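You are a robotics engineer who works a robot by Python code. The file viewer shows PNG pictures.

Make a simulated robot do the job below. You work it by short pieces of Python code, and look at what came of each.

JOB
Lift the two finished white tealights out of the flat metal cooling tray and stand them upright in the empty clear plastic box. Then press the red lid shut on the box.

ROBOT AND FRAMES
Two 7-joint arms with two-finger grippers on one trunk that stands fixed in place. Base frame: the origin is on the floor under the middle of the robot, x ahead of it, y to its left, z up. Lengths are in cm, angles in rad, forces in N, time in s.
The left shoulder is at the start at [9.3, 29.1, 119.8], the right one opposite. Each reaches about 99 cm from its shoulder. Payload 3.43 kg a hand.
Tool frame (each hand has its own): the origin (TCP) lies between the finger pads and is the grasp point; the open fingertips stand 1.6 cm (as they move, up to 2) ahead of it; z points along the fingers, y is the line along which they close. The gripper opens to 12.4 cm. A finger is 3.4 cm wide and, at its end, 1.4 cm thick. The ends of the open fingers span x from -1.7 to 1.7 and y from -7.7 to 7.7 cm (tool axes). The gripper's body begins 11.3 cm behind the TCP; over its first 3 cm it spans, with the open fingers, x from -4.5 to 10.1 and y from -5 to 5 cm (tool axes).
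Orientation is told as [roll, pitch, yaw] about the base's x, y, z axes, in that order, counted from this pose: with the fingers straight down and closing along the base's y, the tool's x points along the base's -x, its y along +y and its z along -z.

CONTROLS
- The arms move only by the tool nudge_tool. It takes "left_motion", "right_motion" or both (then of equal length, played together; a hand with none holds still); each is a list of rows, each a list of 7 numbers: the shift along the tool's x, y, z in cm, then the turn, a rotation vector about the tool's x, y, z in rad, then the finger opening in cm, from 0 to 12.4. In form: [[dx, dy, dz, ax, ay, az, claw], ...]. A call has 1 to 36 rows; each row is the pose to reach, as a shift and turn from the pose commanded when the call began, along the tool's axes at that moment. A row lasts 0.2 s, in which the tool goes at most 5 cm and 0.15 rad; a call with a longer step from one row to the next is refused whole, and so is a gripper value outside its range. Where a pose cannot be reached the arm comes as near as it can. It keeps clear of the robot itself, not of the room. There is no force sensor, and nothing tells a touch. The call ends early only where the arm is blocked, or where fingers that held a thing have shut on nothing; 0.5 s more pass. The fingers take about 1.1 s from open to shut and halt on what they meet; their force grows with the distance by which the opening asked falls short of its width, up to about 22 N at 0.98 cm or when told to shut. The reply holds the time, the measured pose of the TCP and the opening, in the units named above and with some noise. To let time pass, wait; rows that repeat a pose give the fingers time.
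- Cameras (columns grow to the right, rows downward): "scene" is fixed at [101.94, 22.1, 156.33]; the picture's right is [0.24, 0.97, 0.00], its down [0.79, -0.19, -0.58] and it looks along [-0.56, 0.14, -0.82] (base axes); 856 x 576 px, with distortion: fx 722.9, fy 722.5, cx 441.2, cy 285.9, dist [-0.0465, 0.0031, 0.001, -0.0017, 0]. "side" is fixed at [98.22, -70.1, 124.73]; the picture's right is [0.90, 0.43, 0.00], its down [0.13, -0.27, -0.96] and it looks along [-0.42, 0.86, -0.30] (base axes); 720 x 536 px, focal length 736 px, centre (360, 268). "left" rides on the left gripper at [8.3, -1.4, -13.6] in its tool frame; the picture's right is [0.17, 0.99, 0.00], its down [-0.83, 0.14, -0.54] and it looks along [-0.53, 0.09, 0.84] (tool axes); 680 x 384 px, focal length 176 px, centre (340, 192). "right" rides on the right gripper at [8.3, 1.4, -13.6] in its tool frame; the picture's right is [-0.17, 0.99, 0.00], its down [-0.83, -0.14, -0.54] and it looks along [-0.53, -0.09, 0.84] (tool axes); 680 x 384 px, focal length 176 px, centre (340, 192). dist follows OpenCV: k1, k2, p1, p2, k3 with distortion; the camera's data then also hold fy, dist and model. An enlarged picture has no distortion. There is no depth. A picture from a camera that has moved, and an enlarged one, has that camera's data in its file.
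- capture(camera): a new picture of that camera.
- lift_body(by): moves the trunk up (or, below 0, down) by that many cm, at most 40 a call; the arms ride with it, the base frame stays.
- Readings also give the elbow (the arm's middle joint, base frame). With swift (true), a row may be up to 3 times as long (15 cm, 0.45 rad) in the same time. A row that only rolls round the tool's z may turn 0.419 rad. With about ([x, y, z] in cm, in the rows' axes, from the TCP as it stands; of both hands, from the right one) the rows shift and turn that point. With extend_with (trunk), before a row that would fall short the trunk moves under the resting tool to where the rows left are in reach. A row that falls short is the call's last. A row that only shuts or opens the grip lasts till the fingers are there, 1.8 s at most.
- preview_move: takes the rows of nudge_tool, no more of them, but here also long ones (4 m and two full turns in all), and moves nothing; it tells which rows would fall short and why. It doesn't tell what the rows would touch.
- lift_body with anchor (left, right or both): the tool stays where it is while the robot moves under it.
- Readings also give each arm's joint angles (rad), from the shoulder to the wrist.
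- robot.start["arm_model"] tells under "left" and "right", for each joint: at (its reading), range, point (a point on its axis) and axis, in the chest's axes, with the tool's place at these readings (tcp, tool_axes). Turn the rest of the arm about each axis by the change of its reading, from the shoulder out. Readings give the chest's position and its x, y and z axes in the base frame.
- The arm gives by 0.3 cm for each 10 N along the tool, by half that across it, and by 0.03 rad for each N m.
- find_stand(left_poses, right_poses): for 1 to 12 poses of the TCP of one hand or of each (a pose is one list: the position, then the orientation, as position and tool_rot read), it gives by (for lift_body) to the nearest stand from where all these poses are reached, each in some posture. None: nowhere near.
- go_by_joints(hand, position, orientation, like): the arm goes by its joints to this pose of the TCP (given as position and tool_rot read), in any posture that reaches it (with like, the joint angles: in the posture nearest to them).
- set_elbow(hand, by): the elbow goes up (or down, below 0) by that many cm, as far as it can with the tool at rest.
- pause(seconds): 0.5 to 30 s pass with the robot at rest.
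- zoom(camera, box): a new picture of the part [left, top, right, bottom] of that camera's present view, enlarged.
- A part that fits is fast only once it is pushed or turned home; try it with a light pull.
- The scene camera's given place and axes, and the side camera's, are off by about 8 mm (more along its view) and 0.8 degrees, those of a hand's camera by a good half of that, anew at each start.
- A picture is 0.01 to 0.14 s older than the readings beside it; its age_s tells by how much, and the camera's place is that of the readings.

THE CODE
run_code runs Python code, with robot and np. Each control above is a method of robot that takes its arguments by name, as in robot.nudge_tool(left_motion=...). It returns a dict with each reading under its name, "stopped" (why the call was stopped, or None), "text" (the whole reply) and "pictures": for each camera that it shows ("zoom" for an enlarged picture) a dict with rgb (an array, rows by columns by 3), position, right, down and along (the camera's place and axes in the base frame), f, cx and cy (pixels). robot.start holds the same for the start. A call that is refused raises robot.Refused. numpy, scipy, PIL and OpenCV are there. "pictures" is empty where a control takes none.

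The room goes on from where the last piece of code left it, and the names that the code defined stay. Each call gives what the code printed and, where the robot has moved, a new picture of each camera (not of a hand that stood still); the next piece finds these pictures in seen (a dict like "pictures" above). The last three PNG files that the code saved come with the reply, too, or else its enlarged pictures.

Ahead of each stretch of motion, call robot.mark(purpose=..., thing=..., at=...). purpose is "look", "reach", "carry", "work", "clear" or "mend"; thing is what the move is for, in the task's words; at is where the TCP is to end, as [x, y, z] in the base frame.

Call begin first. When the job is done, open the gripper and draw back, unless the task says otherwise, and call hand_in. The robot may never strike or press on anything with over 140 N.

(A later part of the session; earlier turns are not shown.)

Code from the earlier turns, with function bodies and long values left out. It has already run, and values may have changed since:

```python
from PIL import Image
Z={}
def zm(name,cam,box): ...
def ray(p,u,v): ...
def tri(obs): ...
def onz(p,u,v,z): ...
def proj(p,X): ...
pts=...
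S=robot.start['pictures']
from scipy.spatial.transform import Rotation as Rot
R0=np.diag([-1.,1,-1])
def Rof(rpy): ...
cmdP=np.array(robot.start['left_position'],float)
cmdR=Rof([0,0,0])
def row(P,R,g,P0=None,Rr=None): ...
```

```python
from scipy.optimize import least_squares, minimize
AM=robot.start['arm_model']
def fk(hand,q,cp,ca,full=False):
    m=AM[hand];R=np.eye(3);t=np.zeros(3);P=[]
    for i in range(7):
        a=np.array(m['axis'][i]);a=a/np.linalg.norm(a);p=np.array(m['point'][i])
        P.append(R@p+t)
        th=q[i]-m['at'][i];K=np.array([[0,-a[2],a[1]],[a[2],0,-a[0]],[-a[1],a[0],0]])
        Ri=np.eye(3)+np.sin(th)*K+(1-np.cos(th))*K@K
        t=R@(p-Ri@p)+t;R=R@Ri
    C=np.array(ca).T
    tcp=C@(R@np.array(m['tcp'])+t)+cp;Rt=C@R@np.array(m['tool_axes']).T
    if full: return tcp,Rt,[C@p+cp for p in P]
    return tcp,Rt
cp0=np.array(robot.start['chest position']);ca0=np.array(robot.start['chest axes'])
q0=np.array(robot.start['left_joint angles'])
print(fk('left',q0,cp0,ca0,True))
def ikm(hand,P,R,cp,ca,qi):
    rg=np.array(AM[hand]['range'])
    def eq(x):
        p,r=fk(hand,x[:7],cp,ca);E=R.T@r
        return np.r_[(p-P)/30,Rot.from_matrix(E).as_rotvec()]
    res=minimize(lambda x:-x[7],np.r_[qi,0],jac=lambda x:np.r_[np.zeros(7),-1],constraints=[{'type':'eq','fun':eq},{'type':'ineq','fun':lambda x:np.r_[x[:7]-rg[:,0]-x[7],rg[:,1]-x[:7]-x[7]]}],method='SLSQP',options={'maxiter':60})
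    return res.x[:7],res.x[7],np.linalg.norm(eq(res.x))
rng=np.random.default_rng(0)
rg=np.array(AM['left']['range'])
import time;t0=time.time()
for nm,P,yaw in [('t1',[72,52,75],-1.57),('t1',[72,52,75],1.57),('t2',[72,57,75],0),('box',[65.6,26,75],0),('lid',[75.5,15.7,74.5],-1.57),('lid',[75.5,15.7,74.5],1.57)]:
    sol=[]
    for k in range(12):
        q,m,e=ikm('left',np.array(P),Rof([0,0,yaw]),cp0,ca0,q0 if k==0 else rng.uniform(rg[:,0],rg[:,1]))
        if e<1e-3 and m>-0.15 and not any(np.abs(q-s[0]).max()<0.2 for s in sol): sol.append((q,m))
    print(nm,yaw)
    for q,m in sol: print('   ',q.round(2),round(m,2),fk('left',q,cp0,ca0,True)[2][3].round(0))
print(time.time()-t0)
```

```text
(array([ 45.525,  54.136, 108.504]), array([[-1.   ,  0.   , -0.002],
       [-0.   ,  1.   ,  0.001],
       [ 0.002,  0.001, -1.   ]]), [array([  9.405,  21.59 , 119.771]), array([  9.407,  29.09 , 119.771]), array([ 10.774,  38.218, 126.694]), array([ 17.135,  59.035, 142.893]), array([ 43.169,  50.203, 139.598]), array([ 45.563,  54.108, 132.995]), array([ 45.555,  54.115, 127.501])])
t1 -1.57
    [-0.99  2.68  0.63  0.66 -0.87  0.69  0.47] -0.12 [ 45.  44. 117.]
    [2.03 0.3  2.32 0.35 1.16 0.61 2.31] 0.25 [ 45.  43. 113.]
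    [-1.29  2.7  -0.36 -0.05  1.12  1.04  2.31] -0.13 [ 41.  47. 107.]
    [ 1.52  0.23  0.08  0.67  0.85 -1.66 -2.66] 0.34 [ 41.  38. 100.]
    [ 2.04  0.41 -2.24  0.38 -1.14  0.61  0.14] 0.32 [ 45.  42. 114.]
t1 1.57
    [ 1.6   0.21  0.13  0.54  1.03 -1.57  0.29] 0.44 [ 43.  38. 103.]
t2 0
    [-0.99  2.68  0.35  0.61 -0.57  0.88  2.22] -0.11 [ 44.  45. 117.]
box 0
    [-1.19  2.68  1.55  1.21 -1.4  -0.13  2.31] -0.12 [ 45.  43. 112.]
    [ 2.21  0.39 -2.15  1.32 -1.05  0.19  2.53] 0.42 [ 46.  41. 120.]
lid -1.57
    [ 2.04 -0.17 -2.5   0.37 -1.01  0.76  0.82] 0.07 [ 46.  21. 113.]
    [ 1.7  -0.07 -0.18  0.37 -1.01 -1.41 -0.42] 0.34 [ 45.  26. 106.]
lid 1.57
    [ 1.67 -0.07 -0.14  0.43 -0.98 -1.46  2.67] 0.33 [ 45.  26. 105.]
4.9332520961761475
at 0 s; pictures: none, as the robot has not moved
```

```python
def chest(pitch): return np.array([[np.cos(pitch),0,-np.sin(pitch)],[0,1,0],[np.sin(pitch),0,np.cos(pitch)]])
qn=np.array([2.2,0.4,-2.1,1.0,-1.0,0.5,0.5])
for cp,pit in [([7.7,0,105.9],0.582),([12,0,105.9],0.88),([7.7,0,100.9],0.582),([14,0,100.9],0.98)]:
    print(cp,pit)
    for nm,P,yaw in [('t1up',[72,52,85],-1.57),('t1',[72,52,75],-1.57),('t2',[72,57,75],0),('boxup',[65.6,26,85],0),('box',[65.6,26,75],0),('lid',[75.5,15.7,74.5],-1.57),('lidup',[75.5,15.7,84.5],-1.57),('onbox',[65.6,28.8,80],-1.57)]:
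        qi=qn.copy();qi[6]+=yaw+1.57
        q,m,e=ikm('left',np.array(P),Rof([0,0,yaw]),np.array(cp),chest(pit),qi)
        print('   ',nm,q.round(2),round(m,2),round(e,4))
```

```text
[7.7, 0, 105.9] 0.582
    t1up [ 2.5   0.4  -2.53  0.55 -1.43  0.86  0.05] 0.03 0.0
    t1 [ 2.39  0.5  -2.36  0.71 -1.26  0.64  0.22] 0.2 0.0
    t2 [ 2.3   0.44 -2.55  0.41 -1.26  0.89  1.63] 0.01 0.0
    boxup [ 2.71  0.38 -2.23  1.45 -1.21  0.56  2.57] 0.25 0.0
    box [ 2.54  0.4  -2.22  1.47 -1.12  0.4   2.61] 0.35 0.0
    lid [ 2.34 -0.08 -2.32  0.64 -1.22  0.72  0.77] 0.24 0.0
    lidup [ 2.48 -0.15 -2.48  0.55 -1.33  0.98  0.67] 0.09 0.0
    onbox [ 2.65  0.44 -2.25  1.48 -1.15  0.48  0.99] 0.31 0.0
[12, 0, 105.9] 0.88
    t1up [ 2.93  0.61 -2.32  0.95 -1.43  0.58  0.23] 0.03 0.0
    t1 [ 2.77  0.68 -2.27  1.03 -1.27  0.46  0.34] 0.19 0.0
    t2 [ 2.76  0.67 -2.35  0.88 -1.26  0.55  1.78] 0.21 0.0
    boxup [ 2.93  0.51 -1.95  1.59 -1.42  0.41  2.6 ] 0.04 0.0
    box [ 2.78  0.52 -2.02  1.62 -1.27  0.27  2.65] 0.19 0.0
    lid [ 2.71  0.08 -2.16  1.01 -1.21  0.52  0.94] 0.25 0.0
    lidup [ 2.86  0.05 -2.16  0.94 -1.36  0.66  0.84] 0.11 0.0
    onbox [ 2.86  0.57 -2.    1.62 -1.36  0.33  1.01] 0.11 0.0
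[7.7, 0, 100.9] 0.582
    t1up [ 2.6   0.33 -2.82  0.59 -1.33  1.12  0.12] -0.25 0.0
    t1 [ 2.47  0.47 -2.43  0.68 -1.33  0.72  0.18] 0.14 0.0
    t2 [ 2.4   0.42 -2.68  0.46 -1.26  1.    1.65] -0.12 0.0
    boxup [ 2.79  0.36 -2.22  1.4  -1.29  0.65  2.51] 0.18 0.0
    box [ 2.64  0.39 -2.24  1.48 -1.14  0.49  2.61] 0.32 0.0
    lid [ 2.42 -0.1  -2.37  0.63 -1.27  0.82  0.74] 0.2 0.0
    lidup [ 2.6  -0.17 -2.65  0.65 -1.16  1.16  0.82] -0.08 0.0
    onbox [ 2.72  0.43 -2.24  1.45 -1.22  0.56  0.95] 0.24 0.0
[14, 0, 100.9] 0.98
    t1up [ 3.09  0.64 -2.22  0.95 -1.59  0.52  0.16] -0.13 0.0
    t1 [ 2.94  0.74 -2.14  1.09 -1.44  0.39  0.3 ] 0.03 0.0
    t2 [ 2.93  0.74 -2.21  0.94 -1.43  0.45  1.72] 0.03 0.0
    boxup [ 3.07  0.53 -1.84  1.61 -1.56  0.44  2.59] -0.1 0.0
    box [ 2.91  0.57 -1.89  1.69 -1.41  0.29  2.67] 0.05 0.0
    lid [ 2.87  0.14 -2.01  1.09 -1.36  0.46  0.92] 0.1 0.0
    lidup [ 3.01  0.08 -2.04  0.96 -1.51  0.61  0.79] -0.04 0.0
    onbox [ 3.    0.61 -1.88  1.67 -1.5   0.36  1.01] -0.03 0.0
at 0 s; pictures: none, as the robot has not moved
```

```python
POSES=[('t1up',[72,52,83],-1.57),('t1',[72,52,75],-1.57),('t2',[72,57,75],0),('t2up',[72,57,81],0),('boxup',[65.6,26,83],0),('box',[65.6,26,75],0),('lid',[75.5,15.7,74.5],-1.57),('lidup',[75.5,15.7,83],-1.57),('onbox',[65.6,28.8,80],-1.57)]
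for cp,pit in [(cp0,0.582),([10,0,112.9],0.70),([12,0,112.9],0.70)]:
  for qn_ in ([2.2,0.4,-2.1,1.0,-1.0,0.5,0.5],[1.5,0.2,0,0.8,-0.5,-1.5,-1.0]):
    print(cp,pit)
    for nm,P,yaw in POSES:
        qi=np.array(qn_);qi[6]+=yaw+1.57
        q,m,e=ikm('left',np.array(P),Rof([0,0,yaw]),np.array(cp),chest(pit),qi)
        print('   ',nm,q.round(2),round(m,2),round(e,4))
```

```text
[  7.73  -0.01 120.87] 0.582
    t1up [ 2.25  0.51 -2.29  0.66 -1.19  0.57  0.23] 0.28 0.0
    t1 [ 2.04  0.41 -2.24  0.38 -1.14  0.61  0.14] 0.32 0.0
    t2 [ 2.02  0.4  -2.6   0.31 -0.89  0.92  1.89] -0.03 0.0
    t2up [ 2.13  0.43 -2.5   0.36 -1.1   0.85  1.72] 0.06 0.0
    boxup [ 2.39  0.41 -2.19  1.42 -1.09  0.29  2.59] 0.38 0.0
    box [ 2.22  0.39 -2.15  1.32 -1.05  0.19  2.53] 0.42 0.0
    lid [ 2.04 -0.17 -2.5   0.37 -1.01  0.76  0.82] 0.07 0.0
    lidup [ 2.21 -0.09 -2.3   0.54 -1.2   0.65  0.74] 0.27 0.0
    onbox [ 2.33  0.46 -2.18  1.39 -1.08  0.24  0.95] 0.39 0.0
[  7.73  -0.01 120.87] 0.582
    t1up [ 1.45  0.27  0.22  1.02 -0.   -1.92 -1.92] 0.09 0.0
    t1 [ 1.56  0.39  0.24  0.54 -1.03 -1.57 -1.  ] 0.44 0.0
    t2 [ 1.58  0.43  0.25  0.5  -0.74 -1.54  0.25] 0.46 0.0
    t2up [ 1.7   0.47  0.26  0.42 -1.07 -1.62  0.54] 0.39 0.0
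    boxup [ 1.2  -0.03 -0.04  1.54  0.   -2.16  0.05] -0.16 0.0
    box [ 1.12 -0.03 -0.05  1.44  0.   -1.98  0.05] 0.03 0.0
    lid [ 1.7  -0.07 -0.18  0.37 -1.01 -1.41 -0.43] 0.34 0.0
    lidup [ 1.73 -0.12  0.16  0.49 -1.24 -1.78 -0.29] 0.23 0.0
    onbox [ 1.17 -0.   -0.    1.51  0.   -2.1  -1.57] -0.09 0.0
[10, 0, 112.9] 0.7
    t1up [ 2.59  0.6  -2.35  0.92 -1.25  0.56  0.31] 0.22 0.0
    t1 [ 2.43  0.61 -2.26  0.88 -1.17  0.48  0.32] 0.3 0.0
    t2 [ 2.38  0.59 -2.29  0.67 -1.19  0.57  1.72] 0.27 0.0
    t2up [ 2.5   0.59 -2.36  0.71 -1.26  0.62  1.71] 0.21 0.0
    boxup [ 2.67  0.46 -2.16  1.57 -1.17  0.36  2.65] 0.3 0.0
    box [ 2.52  0.45 -2.16  1.52 -1.1   0.24  2.63] 0.37 0.0
    lid [ 2.39  0.01 -2.23  0.83 -1.13  0.53  0.89] 0.33 0.0
    lidup [ 2.56  0.02 -2.27  0.9  -1.17  0.65  0.91] 0.29 0.0
    onbox [ 2.63  0.5  -2.19  1.56 -1.13  0.32  1.03] 0.33 0.0
[10, 0, 112.9] 0.7
    t1up [ 1.6   0.29  0.22  1.2   0.   -2.13 -1.93] -0.12 0.0
    t1 [ 1.51  0.27  0.25  1.14  0.   -1.98 -1.93] 0.03 0.0
    t2 [ 1.55  0.33  0.28  1.02  0.   -1.92 -0.43] 0.08 0.0
    t2up [ 1.62  0.35  0.26  1.08  0.   -2.04 -0.43] -0.03 0.0
    boxup [ 1.4  -0.04 -0.04  1.68  0.   -2.37  0.06] -0.37 0.0
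    box [ 1.27 -0.03 -0.05  1.63  0.   -2.2   0.06] -0.2 0.0
    lid [ 1.55 -0.16 -0.14  1.09  0.   -1.95 -1.36] 0.06 0.0
    lidup [ 1.64 -0.17 -0.12  1.16  0.   -2.11 -1.36] -0.1 0.0
    onbox [ 1.35 -0.   -0.    1.67  0.   -2.31 -1.56] -0.31 0.0
[12, 0, 112.9] 0.7
    t1up [ 2.64  0.67 -2.34  1.07 -1.24  0.5   0.37] 0.23 0.0
    t1 [ 2.47  0.68 -2.25  1.03 -1.15  0.41  0.38] 0.31 0.0
    t2 [ 2.43  0.69 -2.27  0.87 -1.17  0.47  1.8 ] 0.29 0.0
    t2up [ 2.56  0.68 -2.34  0.9  -1.24  0.53  1.79] 0.23 0.0
    boxup [ 2.68  0.49 -2.14  1.65 -1.18  0.33  2.69] 0.29 0.0
    box [ 2.51  0.5  -2.12  1.61 -1.13  0.19  2.67] 0.33 0.0
    lid [ 2.43  0.08 -2.21  1.   -1.11  0.46  0.98] 0.36 0.0
    lidup [ 2.59  0.08 -2.24  1.06 -1.14  0.59  1.  ] 0.32 0.0
    onbox [ 2.64  0.54 -2.18  1.65 -1.14  0.28  1.07] 0.33 0.0
[12, 0, 112.9] 0.7
    t1up [ 1.55  0.29  0.24  1.29  0.   -2.18 -1.94] -0.17 0.0
    t1 [ 1.45  0.26  0.27  1.24  0.   -2.03 -1.94] -0.02 0.0
    t2 [ 1.49  0.33  0.31  1.13  0.   -1.98 -0.45] 0.03 0.0
    t2up [ 1.56  0.35  0.28  1.18  0.   -2.09 -0.45] -0.09 0.0
    boxup [ 1.36 -0.04 -0.05  1.75  0.   -2.41  0.06] -0.4 0.0
    box [ 1.23 -0.03 -0.05  1.71  0.   -2.24  0.06] -0.23 0.0
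    lid [ 1.49 -0.15 -0.15  1.2   0.   -2.   -1.36] 0.0 0.0
    lidup [ 1.59 -0.17 -0.13  1.26  0.   -2.17 -1.36] -0.16 0.0
    onbox [ 1.31 -0.   -0.    1.74  0.   -2.35 -1.56] -0.34 0.0
at 0 s; pictures: none, as the robot has not moved
```

```python
CAM={}  # picture name -> camera
def camof(n):
    return {'sc':'scene','sd':'side','l':'left','r':'right'}[n.split('_')[0]]
for k,n in [('scene','sc_0'),('side','sd_0'),('left','l_0'),('right','r_0')]: Z[n]=S[k]
CI={'scene':0,'side':1,'left':2,'right':3}
def corr(n,c=None):
    p=dict(Z[n]);c=(CC if c is None else c)[CI[camof(n)]]
    B=np.c_[p['right'],p['down'],p['along']]
    p['position']=p['position']+B@c[:3]
    B=B@Rot.from_rotvec(c[3:]).as_matrix()
    p['right'],p['down'],p['along']=B.T
    return p
TL0=(np.array(robot.start['left_position']),Rof(robot.start['left_tool_rot']))
TR0=(np.array(robot.start['right_position']),Rof(robot.start['right_tool_rot']))
# tool features: (feature, sx, sy, toolpose, picture,u,v, sigma)
TF=[('piv',-1,-1,TL0,'sd_lf',347,239),('piv',-1,1,TL0,'sd_lf',411,233),('piv',-1,-1,TR0,'sd_rf',294,94),('piv',-1,1,TR0,'sd_rf',454,80),
('piv',-1,-1,TR0,'sc_rf',95,80),('piv',-1,1,TR0,'sc_rf',465,33),('piv',-1,-1,TL0,'sc_lf',366,7),
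('pad',1,1,TL0,'sc_lf',653,226),('pad',-1,1,TL0,'sc_lf',699,290),('pad',-1,-1,TL0,'sc_lf',218,362),
('pad',1,1,TL0,'sd_lf',372,404),('pad',-1,1,TL0,'sd_lf',419,407),('pad',-1,-1,TL0,'sd_lf',325,427),
('pad',1,1,TR0,'sd_rf',440,326),('pad',-1,1,TR0,'sd_rf',498,330),('pad',-1,-1,TR0,'sd_rf',271,378),
('pad',-1,-1,TR0,'sc_rf',171,407),('pad',1,-1,TR0,'sc_rf',176,342),('pad',-1,1,TR0,'sc_rf',659,337),
('pad',-1,-1,TL0,'l_fa',343,333),('pad',-1,1,TL0,'l_fb',273,288),('pad',1,1,TL0,'l_fb',338,160)]
FE={'piv':[1.5,3.6,10],'pad':[1.2,5.7,1.5]}
pts['tc']=[('sc_0',709,307),('sd_tea',16,10),('l_0',394,162),('r_0',585,153)]
FLAT=['c1','c2','c3','c4','c5','c6','tc']
SIG=np.array([[.4,.4,.7,.009,.009,.009]]*2+[[.25,.25,.35,.005,.005,.005]]*2)
CC=np.zeros((4,6))
def BA(verbose=True):
    global CC,PW,FV
    names=list(pts);fn=list(FE)
    x0=np.r_[CC.ravel(),np.concatenate([tri(pts[k])[0] for k in names]),np.concatenate([FE[k] for k in fn]),72.8]
    def unpack(x):
        c=x[:24].reshape(4,6);P=dict(zip(names,x[24:24+3*len(names)].reshape(-1,3)));F=dict(zip(fn,x[24+3*len(names):-1].reshape(-1,3)));return c,P,F,x[-1]
    def res(x,lab=False):
        c,P,F,zt=unpack(x);r=[(c/SIG).ravel()];pc={};L=[]
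        def g(n):
            if n not in pc: pc[n]=corr(n,c)
            return pc[n]
        for k in names:
            for n,u,v in pts[k]:
                p=g(n);d=np.linalg.norm(P[k]-p['position'])
                s=np.hypot(1.2,(p['f']*np.hypot(0.03/d,0.001)) if n[0] in 'lr' else 0)
                e=(proj(p,P[k])[0]-[u,v]);r.append(e/s);L.append((k,n,e,s))
            if k in FLAT: r.append([(P[k][2]-zt)/0.05])
        for f,sx,sy,T,n,u,v in TF:
            X=T[0]+T[1]@(F[f]*[sx,sy,-1]);p=g(n);d=np.linalg.norm(X-p['position'])
            s=np.hypot(1.5,p['f']*0.06/d)
            e=proj(p,X)[0]-[u,v];r.append(e/s);L.append((f,n,e,s))
        return L if lab else np.concatenate(r)
    s=least_squares(res,x0,loss='soft_l1',x_scale='jac')
    CC,PW,FV,zt=unpack(s.x)
    sd=np.sqrt(np.diag(np.linalg.pinv(s.jac.T@s.jac)));_,PS,_,zs=unpack(sd)
    if verbose:
        print('cost',s.cost,'table',zt,zs);print(CC)
        for k in names: print(k,PW[k],PS[k])
        print(FV)
        for k,n,e,sg in res(s.x,True):
            if np.linalg.norm(e)/sg>2: print('  big',k,n,e,round(sg,1))
BA()
```

```text
cost 10.738953348994784 table 74.19647560063694 0.292966102292726
[[ 0.521 -0.159 -0.291  0.013 -0.006 -0.006]
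 [ 0.3    0.173  0.092  0.01  -0.003 -0.004]
 [-0.634  0.122  0.282 -0.001  0.     0.006]
 [ 0.007  0.08   0.013 -0.002 -0.     0.002]]
t1base [71.509 51.9   75.751] [0.101 0.078 0.294]
t1top [71.443 51.901 76.728] [0.099 0.078 0.293]
t2base [71.534 56.689 75.784] [0.102 0.085 0.296]
t2top [71.487 56.661 76.782] [0.099 0.085 0.295]
c1 [82.866 43.316 74.204] [0.111 0.084 0.294]
c2 [82.75  42.92  74.214] [0.111 0.084 0.294]
c3 [83.739 43.09  74.197] [0.112 0.086 0.294]
c4 [81.931 37.956 74.2  ] [0.112 0.077 0.292]
c5 [83.222 41.28  74.181] [0.112 0.083 0.294]
c6 [83.697 40.06  74.191] [0.112 0.082 0.294]
tc [55.59  71.637 74.189] [0.148 0.215 0.296]
{'piv': array([ 1.334,  3.783, 10.357]), 'pad': array([1.207, 5.543, 2.125])}
at 0 s; pictures: none, as the robot has not moved
```

```python
robot.mark(purpose="reach",thing="first white tealight in the cooling tray",at=[71.5,51.9,85.0])
r=robot.lift_body(by=-9)
print(r['text'])
cp1=np.array(r['chest position']);ca1=np.array(r['chest axes']);q1=np.array(r['left_joint angles'])
for nm,P,yaw in [('hover',[71.5,51.9,85],-1.5708)]+POSES:
    qi=qn.copy();qi[6]+=yaw+1.57
    q,m,e=ikm('left',np.array(P),Rof([0,0,yaw]),cp1,ca1,qi)
    if nm=='hover': qh=q
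    print('   ',nm,q.round(2),round(m,2),round(e,4))
for s in np.linspace(0,1,11):
    p,R,J=fk('left',q1+s*(qh-q1),cp1,ca1,True);print(round(s,1),p.round(1),R[:,2].round(2),J[3].round(0))
```

```text
time_s: 1.6
left_position: [45.46, 54.0, 99.61]
left_tool_rot: [0.001, 0.001, 0.0]
left_finger_gap: 12.41
left_joint angles: [0.511, 2.19, 0.244, 1.953, -1.377, 0.588, 2.133]
left_elbow: [17.5, 60.1, 133.63]
right_position: [34.81, 5.85, 98.93]
right_tool_rot: [-0.002, 0.003, 0.003]
right_finger_gap: 12.42
right_joint angles: [2.766, -0.112, -1.379, 1.958, -1.457, 0.545, -2.557]
right_elbow: [43.25, -21.57, 131.01]
trunk travel left (down, up): [-26.1, 33.0]
chest position: [9.32, 0.08, 112.42]
chest axes: [[0.7943, 0.0002, -0.6076], [0.0, 1.0, 0.0002], [0.6076, -0.0002, 0.7943]]
    hover [ 2.59  0.58 -2.37  0.91 -1.27  0.6   0.3 ] 0.19 0.0
    t1up [ 2.54  0.57 -2.36  0.87 -1.26  0.59  0.29] 0.21 0.0
    t1 [ 2.38  0.58 -2.27  0.83 -1.17  0.5   0.31] 0.29 0.0
    t2 [ 2.32  0.56 -2.31  0.59 -1.21  0.61  1.69] 0.26 0.0
    t2up [ 2.44  0.56 -2.38  0.64 -1.28  0.66  1.68] 0.19 0.0
    boxup [ 2.64  0.44 -2.19  1.54 -1.14  0.39  2.64] 0.32 0.0
    box [ 2.48  0.44 -2.18  1.5  -1.09  0.27  2.63] 0.37 0.0
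    lid [ 2.34 -0.01 -2.25  0.77 -1.15  0.56  0.86] 0.32 0.0
    lidup [ 2.5  -0.01 -2.29  0.84 -1.19  0.68  0.88] 0.28 0.0
    onbox [ 2.6   0.48 -2.22  1.54 -1.12  0.34  1.03] 0.35 0.0
0.0 [45.4 54.2 99.7] [-0.  0. -1.] [ 17.  60. 134.]
0.1 [43.8 59.1 96.5] [ 0.06 -0.16 -0.99] [ 13.  64. 128.]
0.2 [43.  61.2 91.1] [ 0.11 -0.32 -0.94] [ 11.  66. 122.]
0.3 [43.6 60.4 84.9] [ 0.13 -0.46 -0.88] [ 12.  68. 116.]
0.4 [45.6 57.2 79. ] [ 0.11 -0.57 -0.82] [ 15.  68. 110.]
0.5 [48.6 52.8 74.4] [ 0.05 -0.63 -0.77] [ 20.  66. 106.]
0.6 [52.  48.4 71.4] [-0.02 -0.64 -0.77] [ 26.  64. 105.]
0.7 [55.8 45.5 70.4] [-0.1  -0.58 -0.81] [ 32.  61. 106.]
0.8 [60.3 45.1 71.6] [-0.13 -0.45 -0.88] [ 37.  57. 109.]
0.9 [65.7 47.4 76. ] [-0.1  -0.25 -0.96] [ 41.  53. 114.]
1.0 [71.5 51.9 85. ] [-0.  0. -1.] [ 43.  48. 121.]
at 2 s; pictures: scene, right, left, side
```

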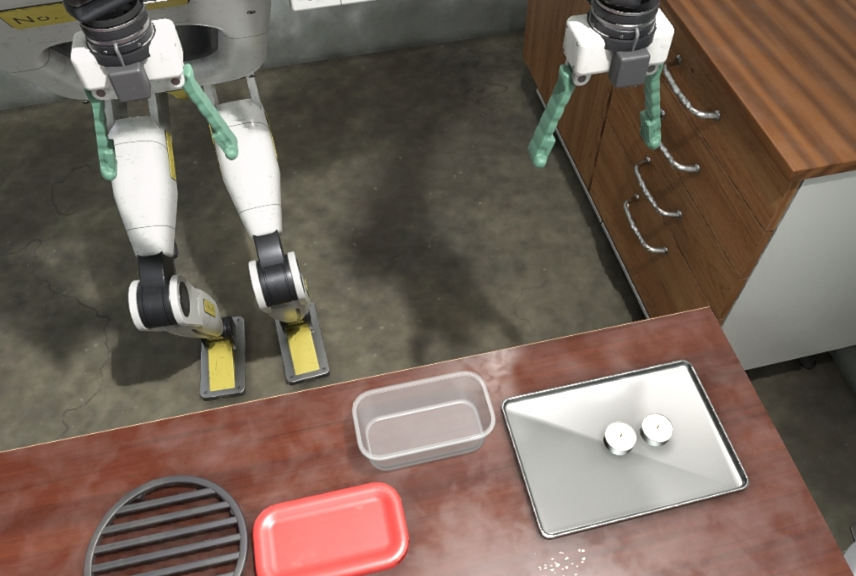

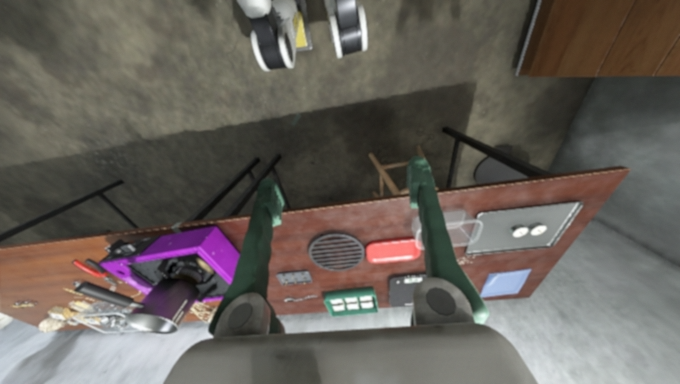

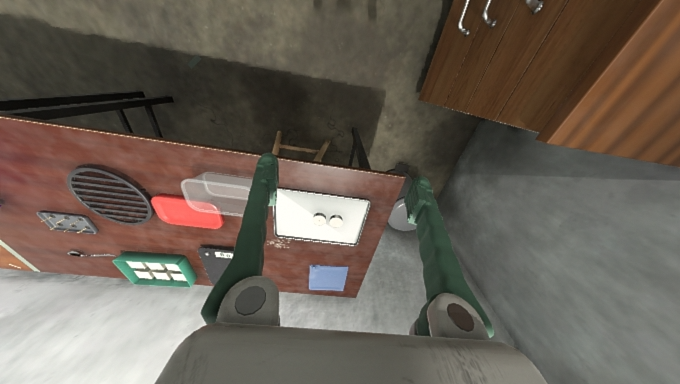

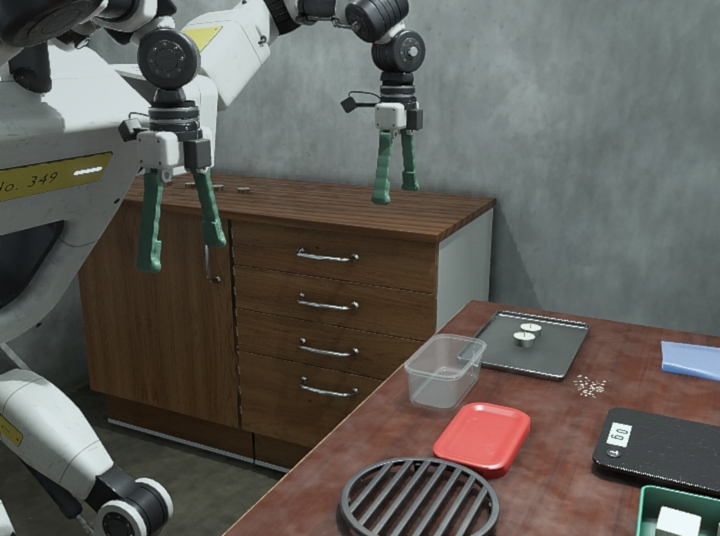

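```python
TL1=(np.array(r['left_position']),Rof(r['left_tool_rot']));TR1=(np.array(r['right_position']),Rof(r['right_tool_rot']))
def zm(name,cam,box,save=True):
    rr=robot.zoom(camera=cam,box=[int(round(b)) for b in box])
    p=rr['pictures']['zoom']; Z[name]=p
    if save: Image.fromarray(p['rgb']).save(name+'.png')
    return rr
rr=zm('l_tea1','left',[255,198,365,260]);print(rr['text'])
zm('sc_lf1','scene',[505,55,685,172])
zm('sd_lf1','side',[330,110,460,210])
```

```text
6.18 times; it has an f, cx and cy of its own
at 2 s; pictures: l_tea1.png, sc_lf1.png, sd_lf1.png
```

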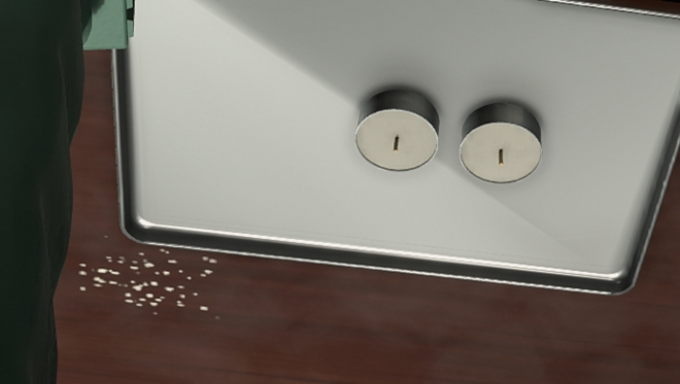

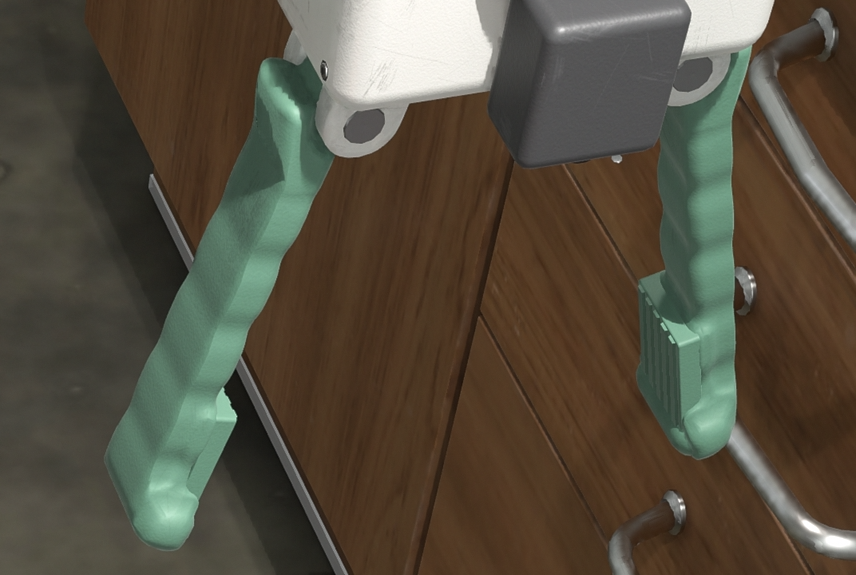

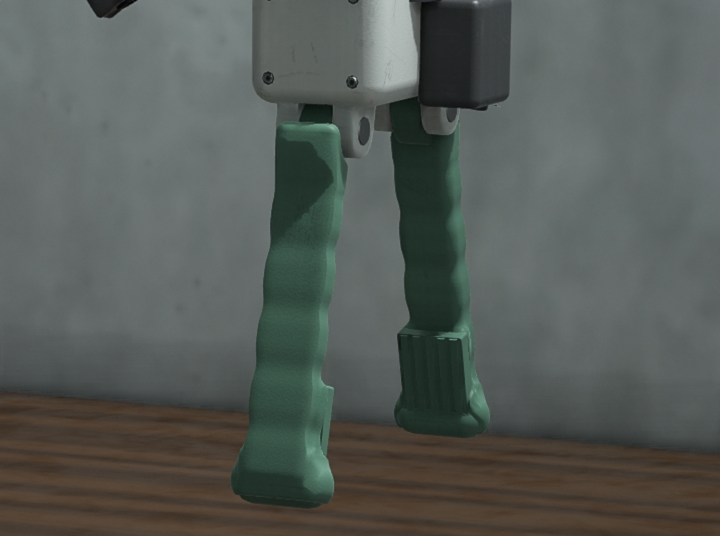

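```python
zm('r_tea1','right',[445,210,555,272])
zm('r_lid1','right',[355,205,485,275])
zm('l_lid1','left',[140,165,260,235])
```

```text
at 2 s; pictures: r_tea1.png, r_lid1.png, l_lid1.png
```

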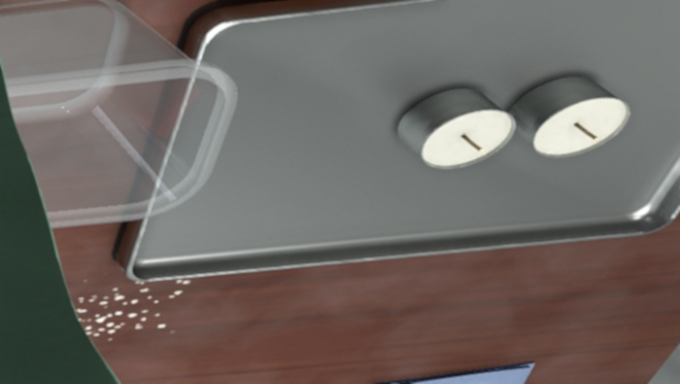

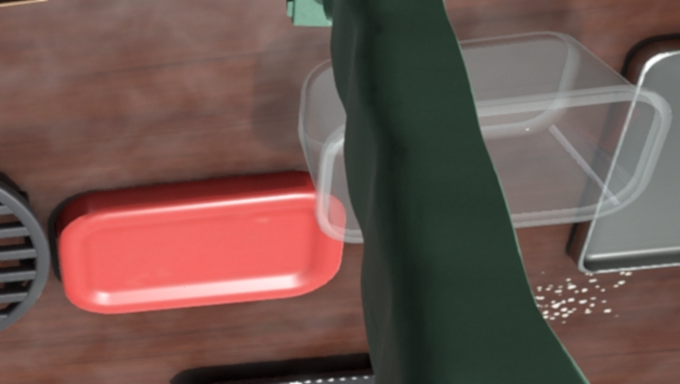

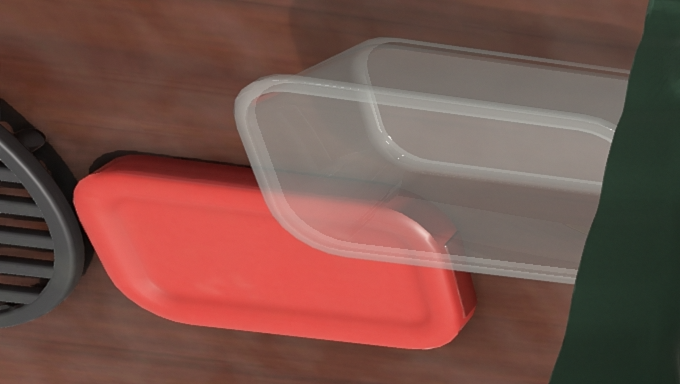

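```python
pts['t1base']+= [('l_tea1',397,137.5),('r_tea1',463,135.5)]
pts['t1top']+= [('l_tea1',395.5,150),('r_tea1',480,149)]
pts['t2base']+= [('l_tea1',500.5,150),('r_tea1',576,124)]
pts['t2top']+= [('l_tea1',501.5,163),('r_tea1',596,137.5)]
pts['c1']+= [('l_tea1',213,261),('r_tea1',185,281)]
pts['c2']+= [('l_tea1',205.5,259)]
pts['c3']+= [('l_tea1',208,272.5),('r_tea1',179,292)]
pts['c5']+= [('l_tea1',172,261.5)]
pts['c6']+= [('l_tea1',149,265)]
TF+=[('piv',-1,-1,TL1,'sc_lf1',364,126),('piv',-1,1,TL1,'sc_lf1',692,73),('pad',1,1,TL1,'sc_lf1',639,280),('pad',-1,1,TL1,'sc_lf1',680,344),('pad',-1,-1,TL1,'sc_lf1',236,419),
('piv',-1,-1,TL1,'sd_lf1',364,131),('piv',-1,1,TL1,'sd_lf1',452,109),('pad',1,1,TL1,'sd_lf1',398,334),('pad',-1,1,TL1,'sd_lf1',462,339),('pad',-1,-1,TL1,'sd_lf1',333,388)]
BA()
```

```text
cost 25.13320229734991 table 74.0659419292054 0.2672826376159761
[[ 0.713 -0.366 -0.316  0.01  -0.009 -0.006]
 [ 0.564  0.051 -0.11   0.009 -0.005 -0.003]
 [-0.634  0.146  0.303  0.     0.     0.005]
 [-0.018 -0.019  0.102 -0.002 -0.003 -0.002]]
t1base [71.531 51.878 75.631] [0.084 0.068 0.269]
t1top [71.457 51.885 76.587] [0.081 0.068 0.267]
t2base [71.549 56.673 75.653] [0.084 0.073 0.271]
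t2top [71.486 56.667 76.619] [0.081 0.074 0.27 ]
c1 [82.904 43.311 74.066] [0.096 0.08  0.268]
c2 [82.789 42.916 74.083] [0.097 0.08  0.268]
c3 [83.779 43.087 74.066] [0.097 0.081 0.268]
c4 [81.975 37.941 74.075] [0.098 0.073 0.267]
c5 [83.265 41.27  74.057] [0.097 0.079 0.268]
c6 [83.742 40.052 74.064] [0.098 0.078 0.268]
tc [55.575 71.489 74.052] [0.124 0.206 0.272]
{'piv': array([ 1.363,  3.788, 10.384]), 'pad': array([1.211, 5.547, 2.124])}
at 2 s; pictures: none, as the robot has not moved
```

```python
tgt=[71.5,51.9,89.5]
q,m,e=ikm('left',np.array(tgt),Rof([0,0,-np.pi/2]),cp1,ca1,qh);print(q,m,e)
robot.mark(purpose="reach",thing="first white tealight in the cooling tray",at=tgt)
try:
    r=robot.go_by_joints(hand='left',position=tgt,orientation=[0,0,-np.pi/2],like=[float(x) for x in q])
    print(r['text'])
except robot.Refused as ex: print('refused',ex)
```

```text
[ 2.661  0.545 -2.429  0.879 -1.329  0.675  0.254] 0.1366532260602839 5.4039074928880334e-08
time_s: 9.4
left_position: [71.54, 51.92, 89.45]
left_tool_rot: [0.002, 0.0, -1.572]
left_finger_gap: 12.41
left_joint angles: [2.641, 0.56, -2.351, 0.853, -1.389, 0.62, 0.209]
left_elbow: [43.05, 47.83, 122.72]
right_position: [34.81, 5.88, 98.89]
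right_tool_rot: [-0.001, -0.003, 0.001]
right_finger_gap: 12.42
right_joint angles: [2.768, -0.117, -1.375, 1.962, -1.463, 0.539, -2.552]
right_elbow: [43.07, -21.36, 130.99]
trunk travel left (down, up): [-26.1, 33.0]
chest position: [9.37, 0.13, 112.4]
chest axes: [[0.7939, -0.0002, -0.608], [0.0, 1.0, -0.0002], [0.608, 0.0001, 0.7939]]
at 9 s; pictures: scene, left, side
```

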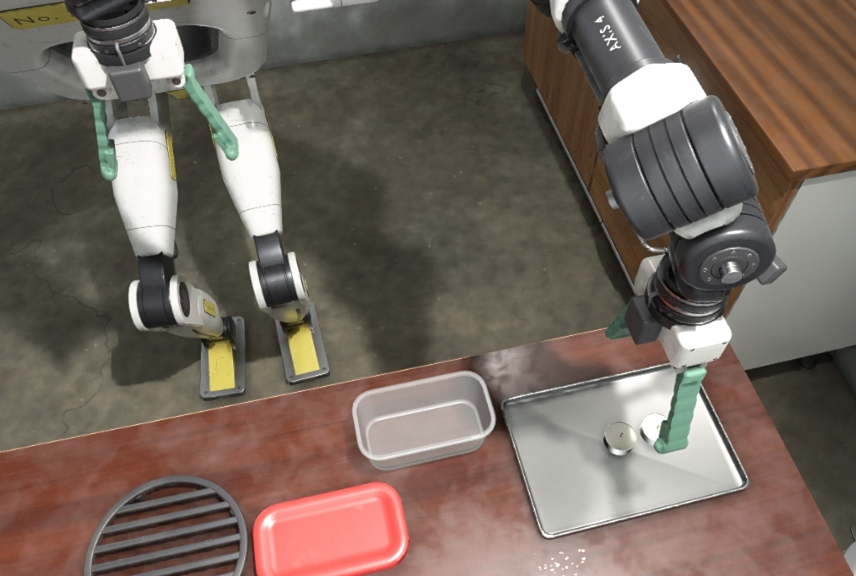

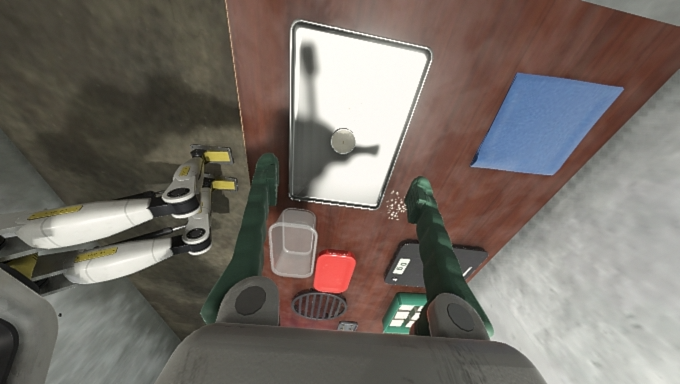

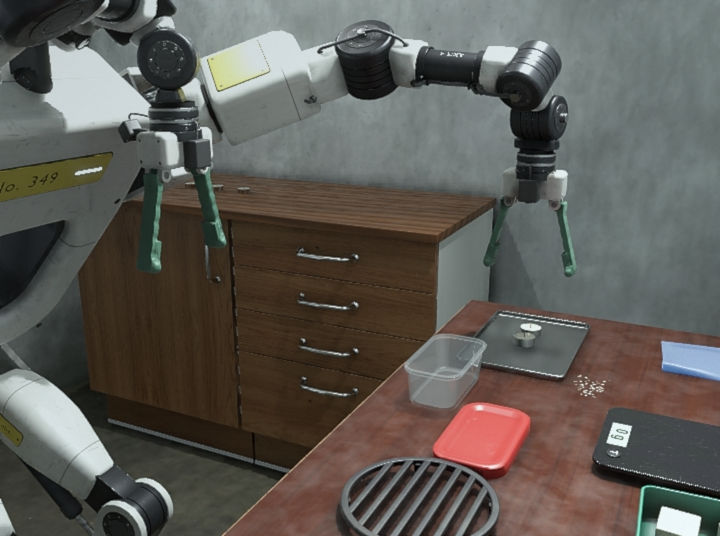

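```python
TL2=(np.array(r['left_position']),Rof(r['left_tool_rot']))
cmdP=np.array(tgt);cmdR=Rof([0,0,-np.pi/2])
zm('l_tea2','left',[290,92,410,160])
zm('l_cr2','left',[330,175,440,237])
zm('sd_lf2','side',[455,165,610,282])
```

```text
at 9 s; pictures: l_tea2.png, l_cr2.png, sd_lf2.png
```

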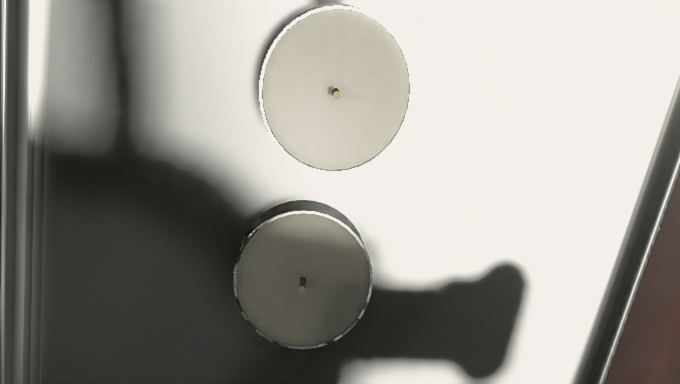

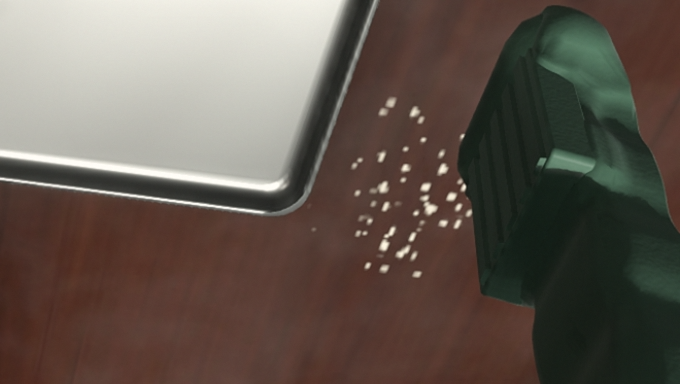

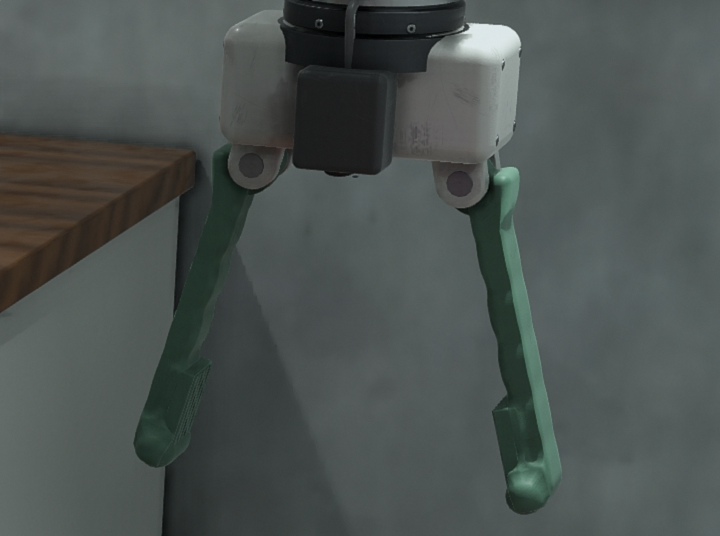

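```python
zm('l_box2','left',[235,203,375,283])
zm('l_lid2','left',[280,240,390,302])
zm('sc_lf2','scene',[570,320,770,460])
```

```text
at 9 s; pictures: l_box2.png, l_lid2.png, sc_lf2.png
```

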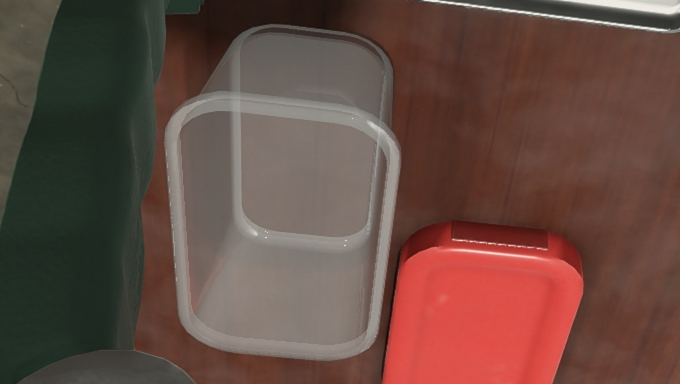

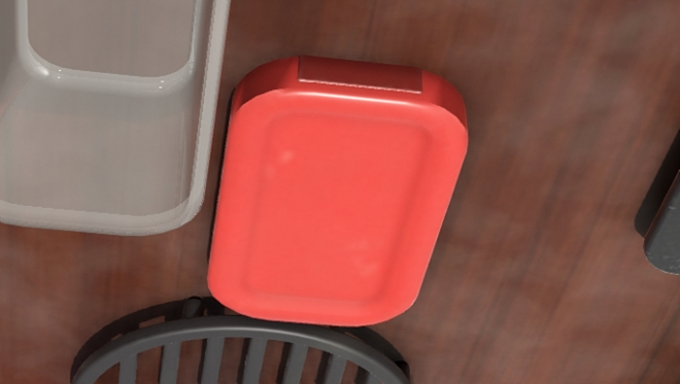

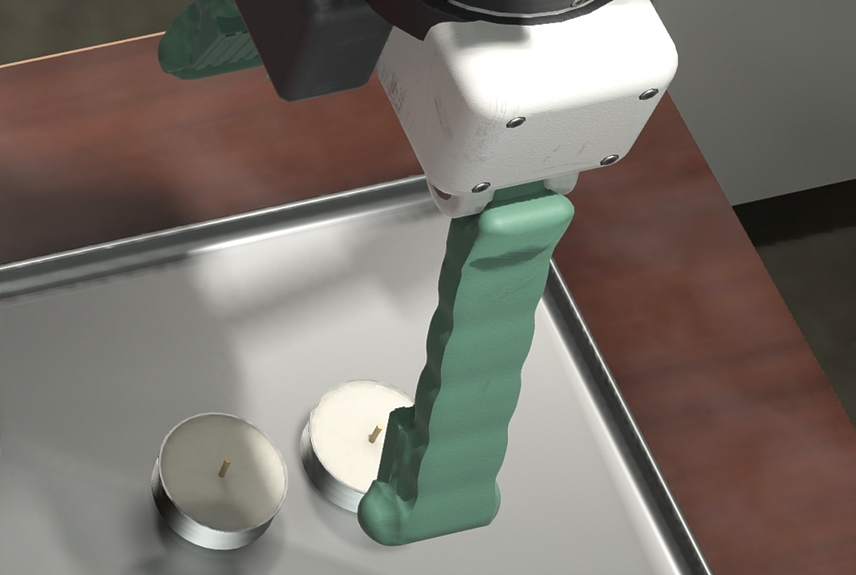

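```python
pts['t1base']+= [('l_tea2',303,280)]
pts['t1top']+= [('l_tea2',302,290)]
pts['t2base']+= [('l_tea2',335,91)]
pts['t2top']+= [('l_tea2',336.5,95.5)]
pts['c1']+= [('l_cr2',391,102)]
pts['c2']+= [('l_cr2',383.5,112)]
pts['c3']+= [('l_cr2',415,112)]
pts['c4']+= [('l_cr2',314,229)]
pts['c5']+= [('l_cr2',381,156)]
pts['c6']+= [('l_cr2',383,188)]
TF+=[('piv',-1,-1,TL2,'sd_lf2',251,165),('piv',-1,1,TL2,'sd_lf2',459,183.5),('pad',-1,1,TL2,'sc_lf2',391,413),('pad',-1,1,TL2,'sd_lf2',493,412),('pad',1,-1,TL2,'sd_lf2',211,361),
('scl',-1,1,TL2,'sc_lf2',481,187),('scl',1,1,TL2,'sc_lf2',609,160),('scu',-1,1,TL2,'sc_lf2',516,122),('scu',1,1,TL2,'sc_lf2',648,94),
('scl',1,-1,TL0,'sd_lf',279,200),('scl',-1,-1,TL0,'sd_lf',338,201),('scu',1,-1,TL0,'sd_lf',279,138),('scu',-1,-1,TL0,'sd_lf',340,138),
('scl',1,-1,TL1,'sd_lf1',268,77),('scl',-1,-1,TL1,'sd_lf1',352,81),('scl',1,-1,TR0,'sd_rf',184,35),('scl',-1,-1,TR0,'sd_rf',264,38),('scl',-1,-1,TL1,'sc_lf1',324,71)]
FE.update({'scl':[1.5,5,12.2],'scu':[1.5,5,15]})
BA()
C=corr
z=PW['t1base'][2]+0.05
for n,P in [('l_tea2',[(233,280),(372,280),(303,211),(303,349)]),('l_tea2',[(259,90),(410,90),(335,4),(335,170)]),('sc_tea',[(224,285),(406,300),(300,210),(328,375)])]:
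    Q=np.array([onz(C(n),u,v,z)[:2] for u,v in P]);s=least_squares(lambda x:np.linalg.norm(Q-x[:2],axis=1)-x[2],[*Q.mean(0),2]);print(n,s.x)
def ony(p,u,v,y):
    o,d=ray(p,u,v);return o+d*(y-o[1])/d[1]
print('tealight front top/bottom',ony(C('sd_tea'),313,236,PW['t1base'][1]-1.88),ony(C('sd_tea'),312,278,PW['t1base'][1]-1.88))
for nm,u,v,dx in [('tipR bottom',526,514,1.1),('tipR out',548,494,1.1),('tipR in',506,494,1.1),('tipL bottom',155,467,1.1),('tipL out',135,447,1.1),('tipL in',174,447,1.1),('L top out',215,152,1),('L out',213,195,1),('L out',190,265,1.1),('L out',174,315,1.1),('L out',150,395,1.1)]:
    X=ony(C('sd_lf2'),u,v,TL2[0][1]-dx);print(nm,TL2[1].T@(X-TL2[0]))
```

```text
cost 38.30979685125164 table 74.0586440388142 0.25801058576073227
[[ 0.588 -0.102 -0.456  0.014 -0.008 -0.005]
 [ 0.781  0.171 -0.272  0.01  -0.007 -0.   ]
 [-0.571  0.244  0.228  0.003 -0.001  0.006]
 [-0.068 -0.029  0.016 -0.001 -0.002 -0.001]]
t1base [71.504 51.876 75.648] [0.036 0.036 0.261]
t1top [71.437 51.882 76.607] [0.035 0.036 0.26 ]
t2base [71.517 56.691 75.658] [0.041 0.04  0.263]
t2top [71.463 56.689 76.623] [0.037 0.041 0.262]
c1 [82.884 43.279 74.056] [0.039 0.037 0.258]
c2 [82.768 42.884 74.072] [0.039 0.037 0.259]
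c3 [83.76  43.052 74.057] [0.039 0.037 0.258]
c4 [81.947 37.907 74.063] [0.039 0.036 0.258]
c5 [83.244 41.232 74.049] [0.039 0.037 0.258]
c6 [83.719 40.01  74.056] [0.039 0.037 0.258]
tc [55.461 71.65  74.058] [0.085 0.168 0.263]
{'piv': array([ 1.454,  3.792, 10.557]), 'pad': array([1.228, 5.563, 2.266]), 'scl': array([ 1.488,  4.921, 12.241]), 'scu': array([ 1.491,  4.844, 14.833])}
  big pad sc_lf [ 0.272 -6.508] 2.9
l_tea2 [71.482 51.8    1.925]
l_tea2 [71.457 56.711  1.897]
sc_tea [71.434 51.922  1.905]
tealight front top/bottom [71.943 49.996 75.879] [71.999 49.996 74.487]
tipR bottom [-1.092  6.95   1.467]
tipR out [-1.091  7.67   0.609]
tipR in [-1.093  6.182  0.804]
tipL bottom [-1.108 -6.994  1.45 ]
tipL out [-1.109 -7.816  0.756]
tipL in [-1.108 -6.291  0.567]
L top out [ -1.006  -5.321 -10.894]
L out [-1.006 -5.313 -9.273]
L out [-1.107 -6.024 -6.56 ]
L out [-1.108 -6.542 -4.578]
L out [-1.109 -7.324 -1.364]
at 9 s; pictures: none, as the robot has not moved
```

```python
cmdG=12.4; cmdYaw=-np.pi/2
def ease(s): return s*s*(3-2*s)
def play(poses,preview=False,**kw):
    """poses: list of (P, yaw or R, gap), absolute"""
    global cmdP,cmdR,cmdG,r
    rows=[[float(x) for x in row(P,(Rof([0,0,y]) if np.isscalar(y) else y),g)] for P,y,g in poses]
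    if preview: return robot.preview_move(left_motion=rows)['text']
    r=robot.nudge_tool(left_motion=rows,**kw)
    P,y,g=poses[-1];cmdP=np.array(P,float);cmdR=Rof([0,0,y]) if np.isscalar(y) else y;cmdG=g
    print('stopped:',r['stopped']);print('\n'.join(l for l in r['text'].split('\n') if not l.startswith(('right_','chest','trunk'))))
    return r
def line(P0,P1,n,y0,y1,g0,g1):
    return [(np.array(P0)+ease(s)*(np.array(P1)-np.array(P0)),y0+ease(s)*(y1-y0),g0+min(1,s*1.3)*(g1-g0)) for s in np.arange(1,n+1)/n]
def pose(): return (np.array(r['left_position']),Rof(r['left_tool_rot']))
G1=np.array([71.47,51.87,76.5])
ps=line(cmdP,G1,9,-np.pi/2,-np.pi/2,12.4,6.0)
pv=play(ps,True);print(pv)
if 'fall short' not in pv:
    robot.mark(purpose="reach",thing="first white tealight in the cooling tray",at=G1.tolist())
    play(ps)
    zm('sd_g1','side',[465,290,585,380]);zm('l_g1','left',[270,135,410,215]);zm('sc_g1','scene',[550,385,700,485])
```

```text
every row is in reach
stopped: None
time_s: 11.5
left_position: [71.54, 51.95, 76.46]
left_tool_rot: [0.002, -0.003, -1.574]
left_finger_gap: 6.04
left_joint angles: [2.428, 0.614, -2.285, 0.908, -1.178, 0.492, 0.328]
left_elbow: [43.7, 49.28, 115.84]
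left joints allow a turn about the tool's z of: [3.491, -2.793]
at 12 s; pictures: scene, left, side, sd_g1.png, l_g1.png, sc_g1.png
```

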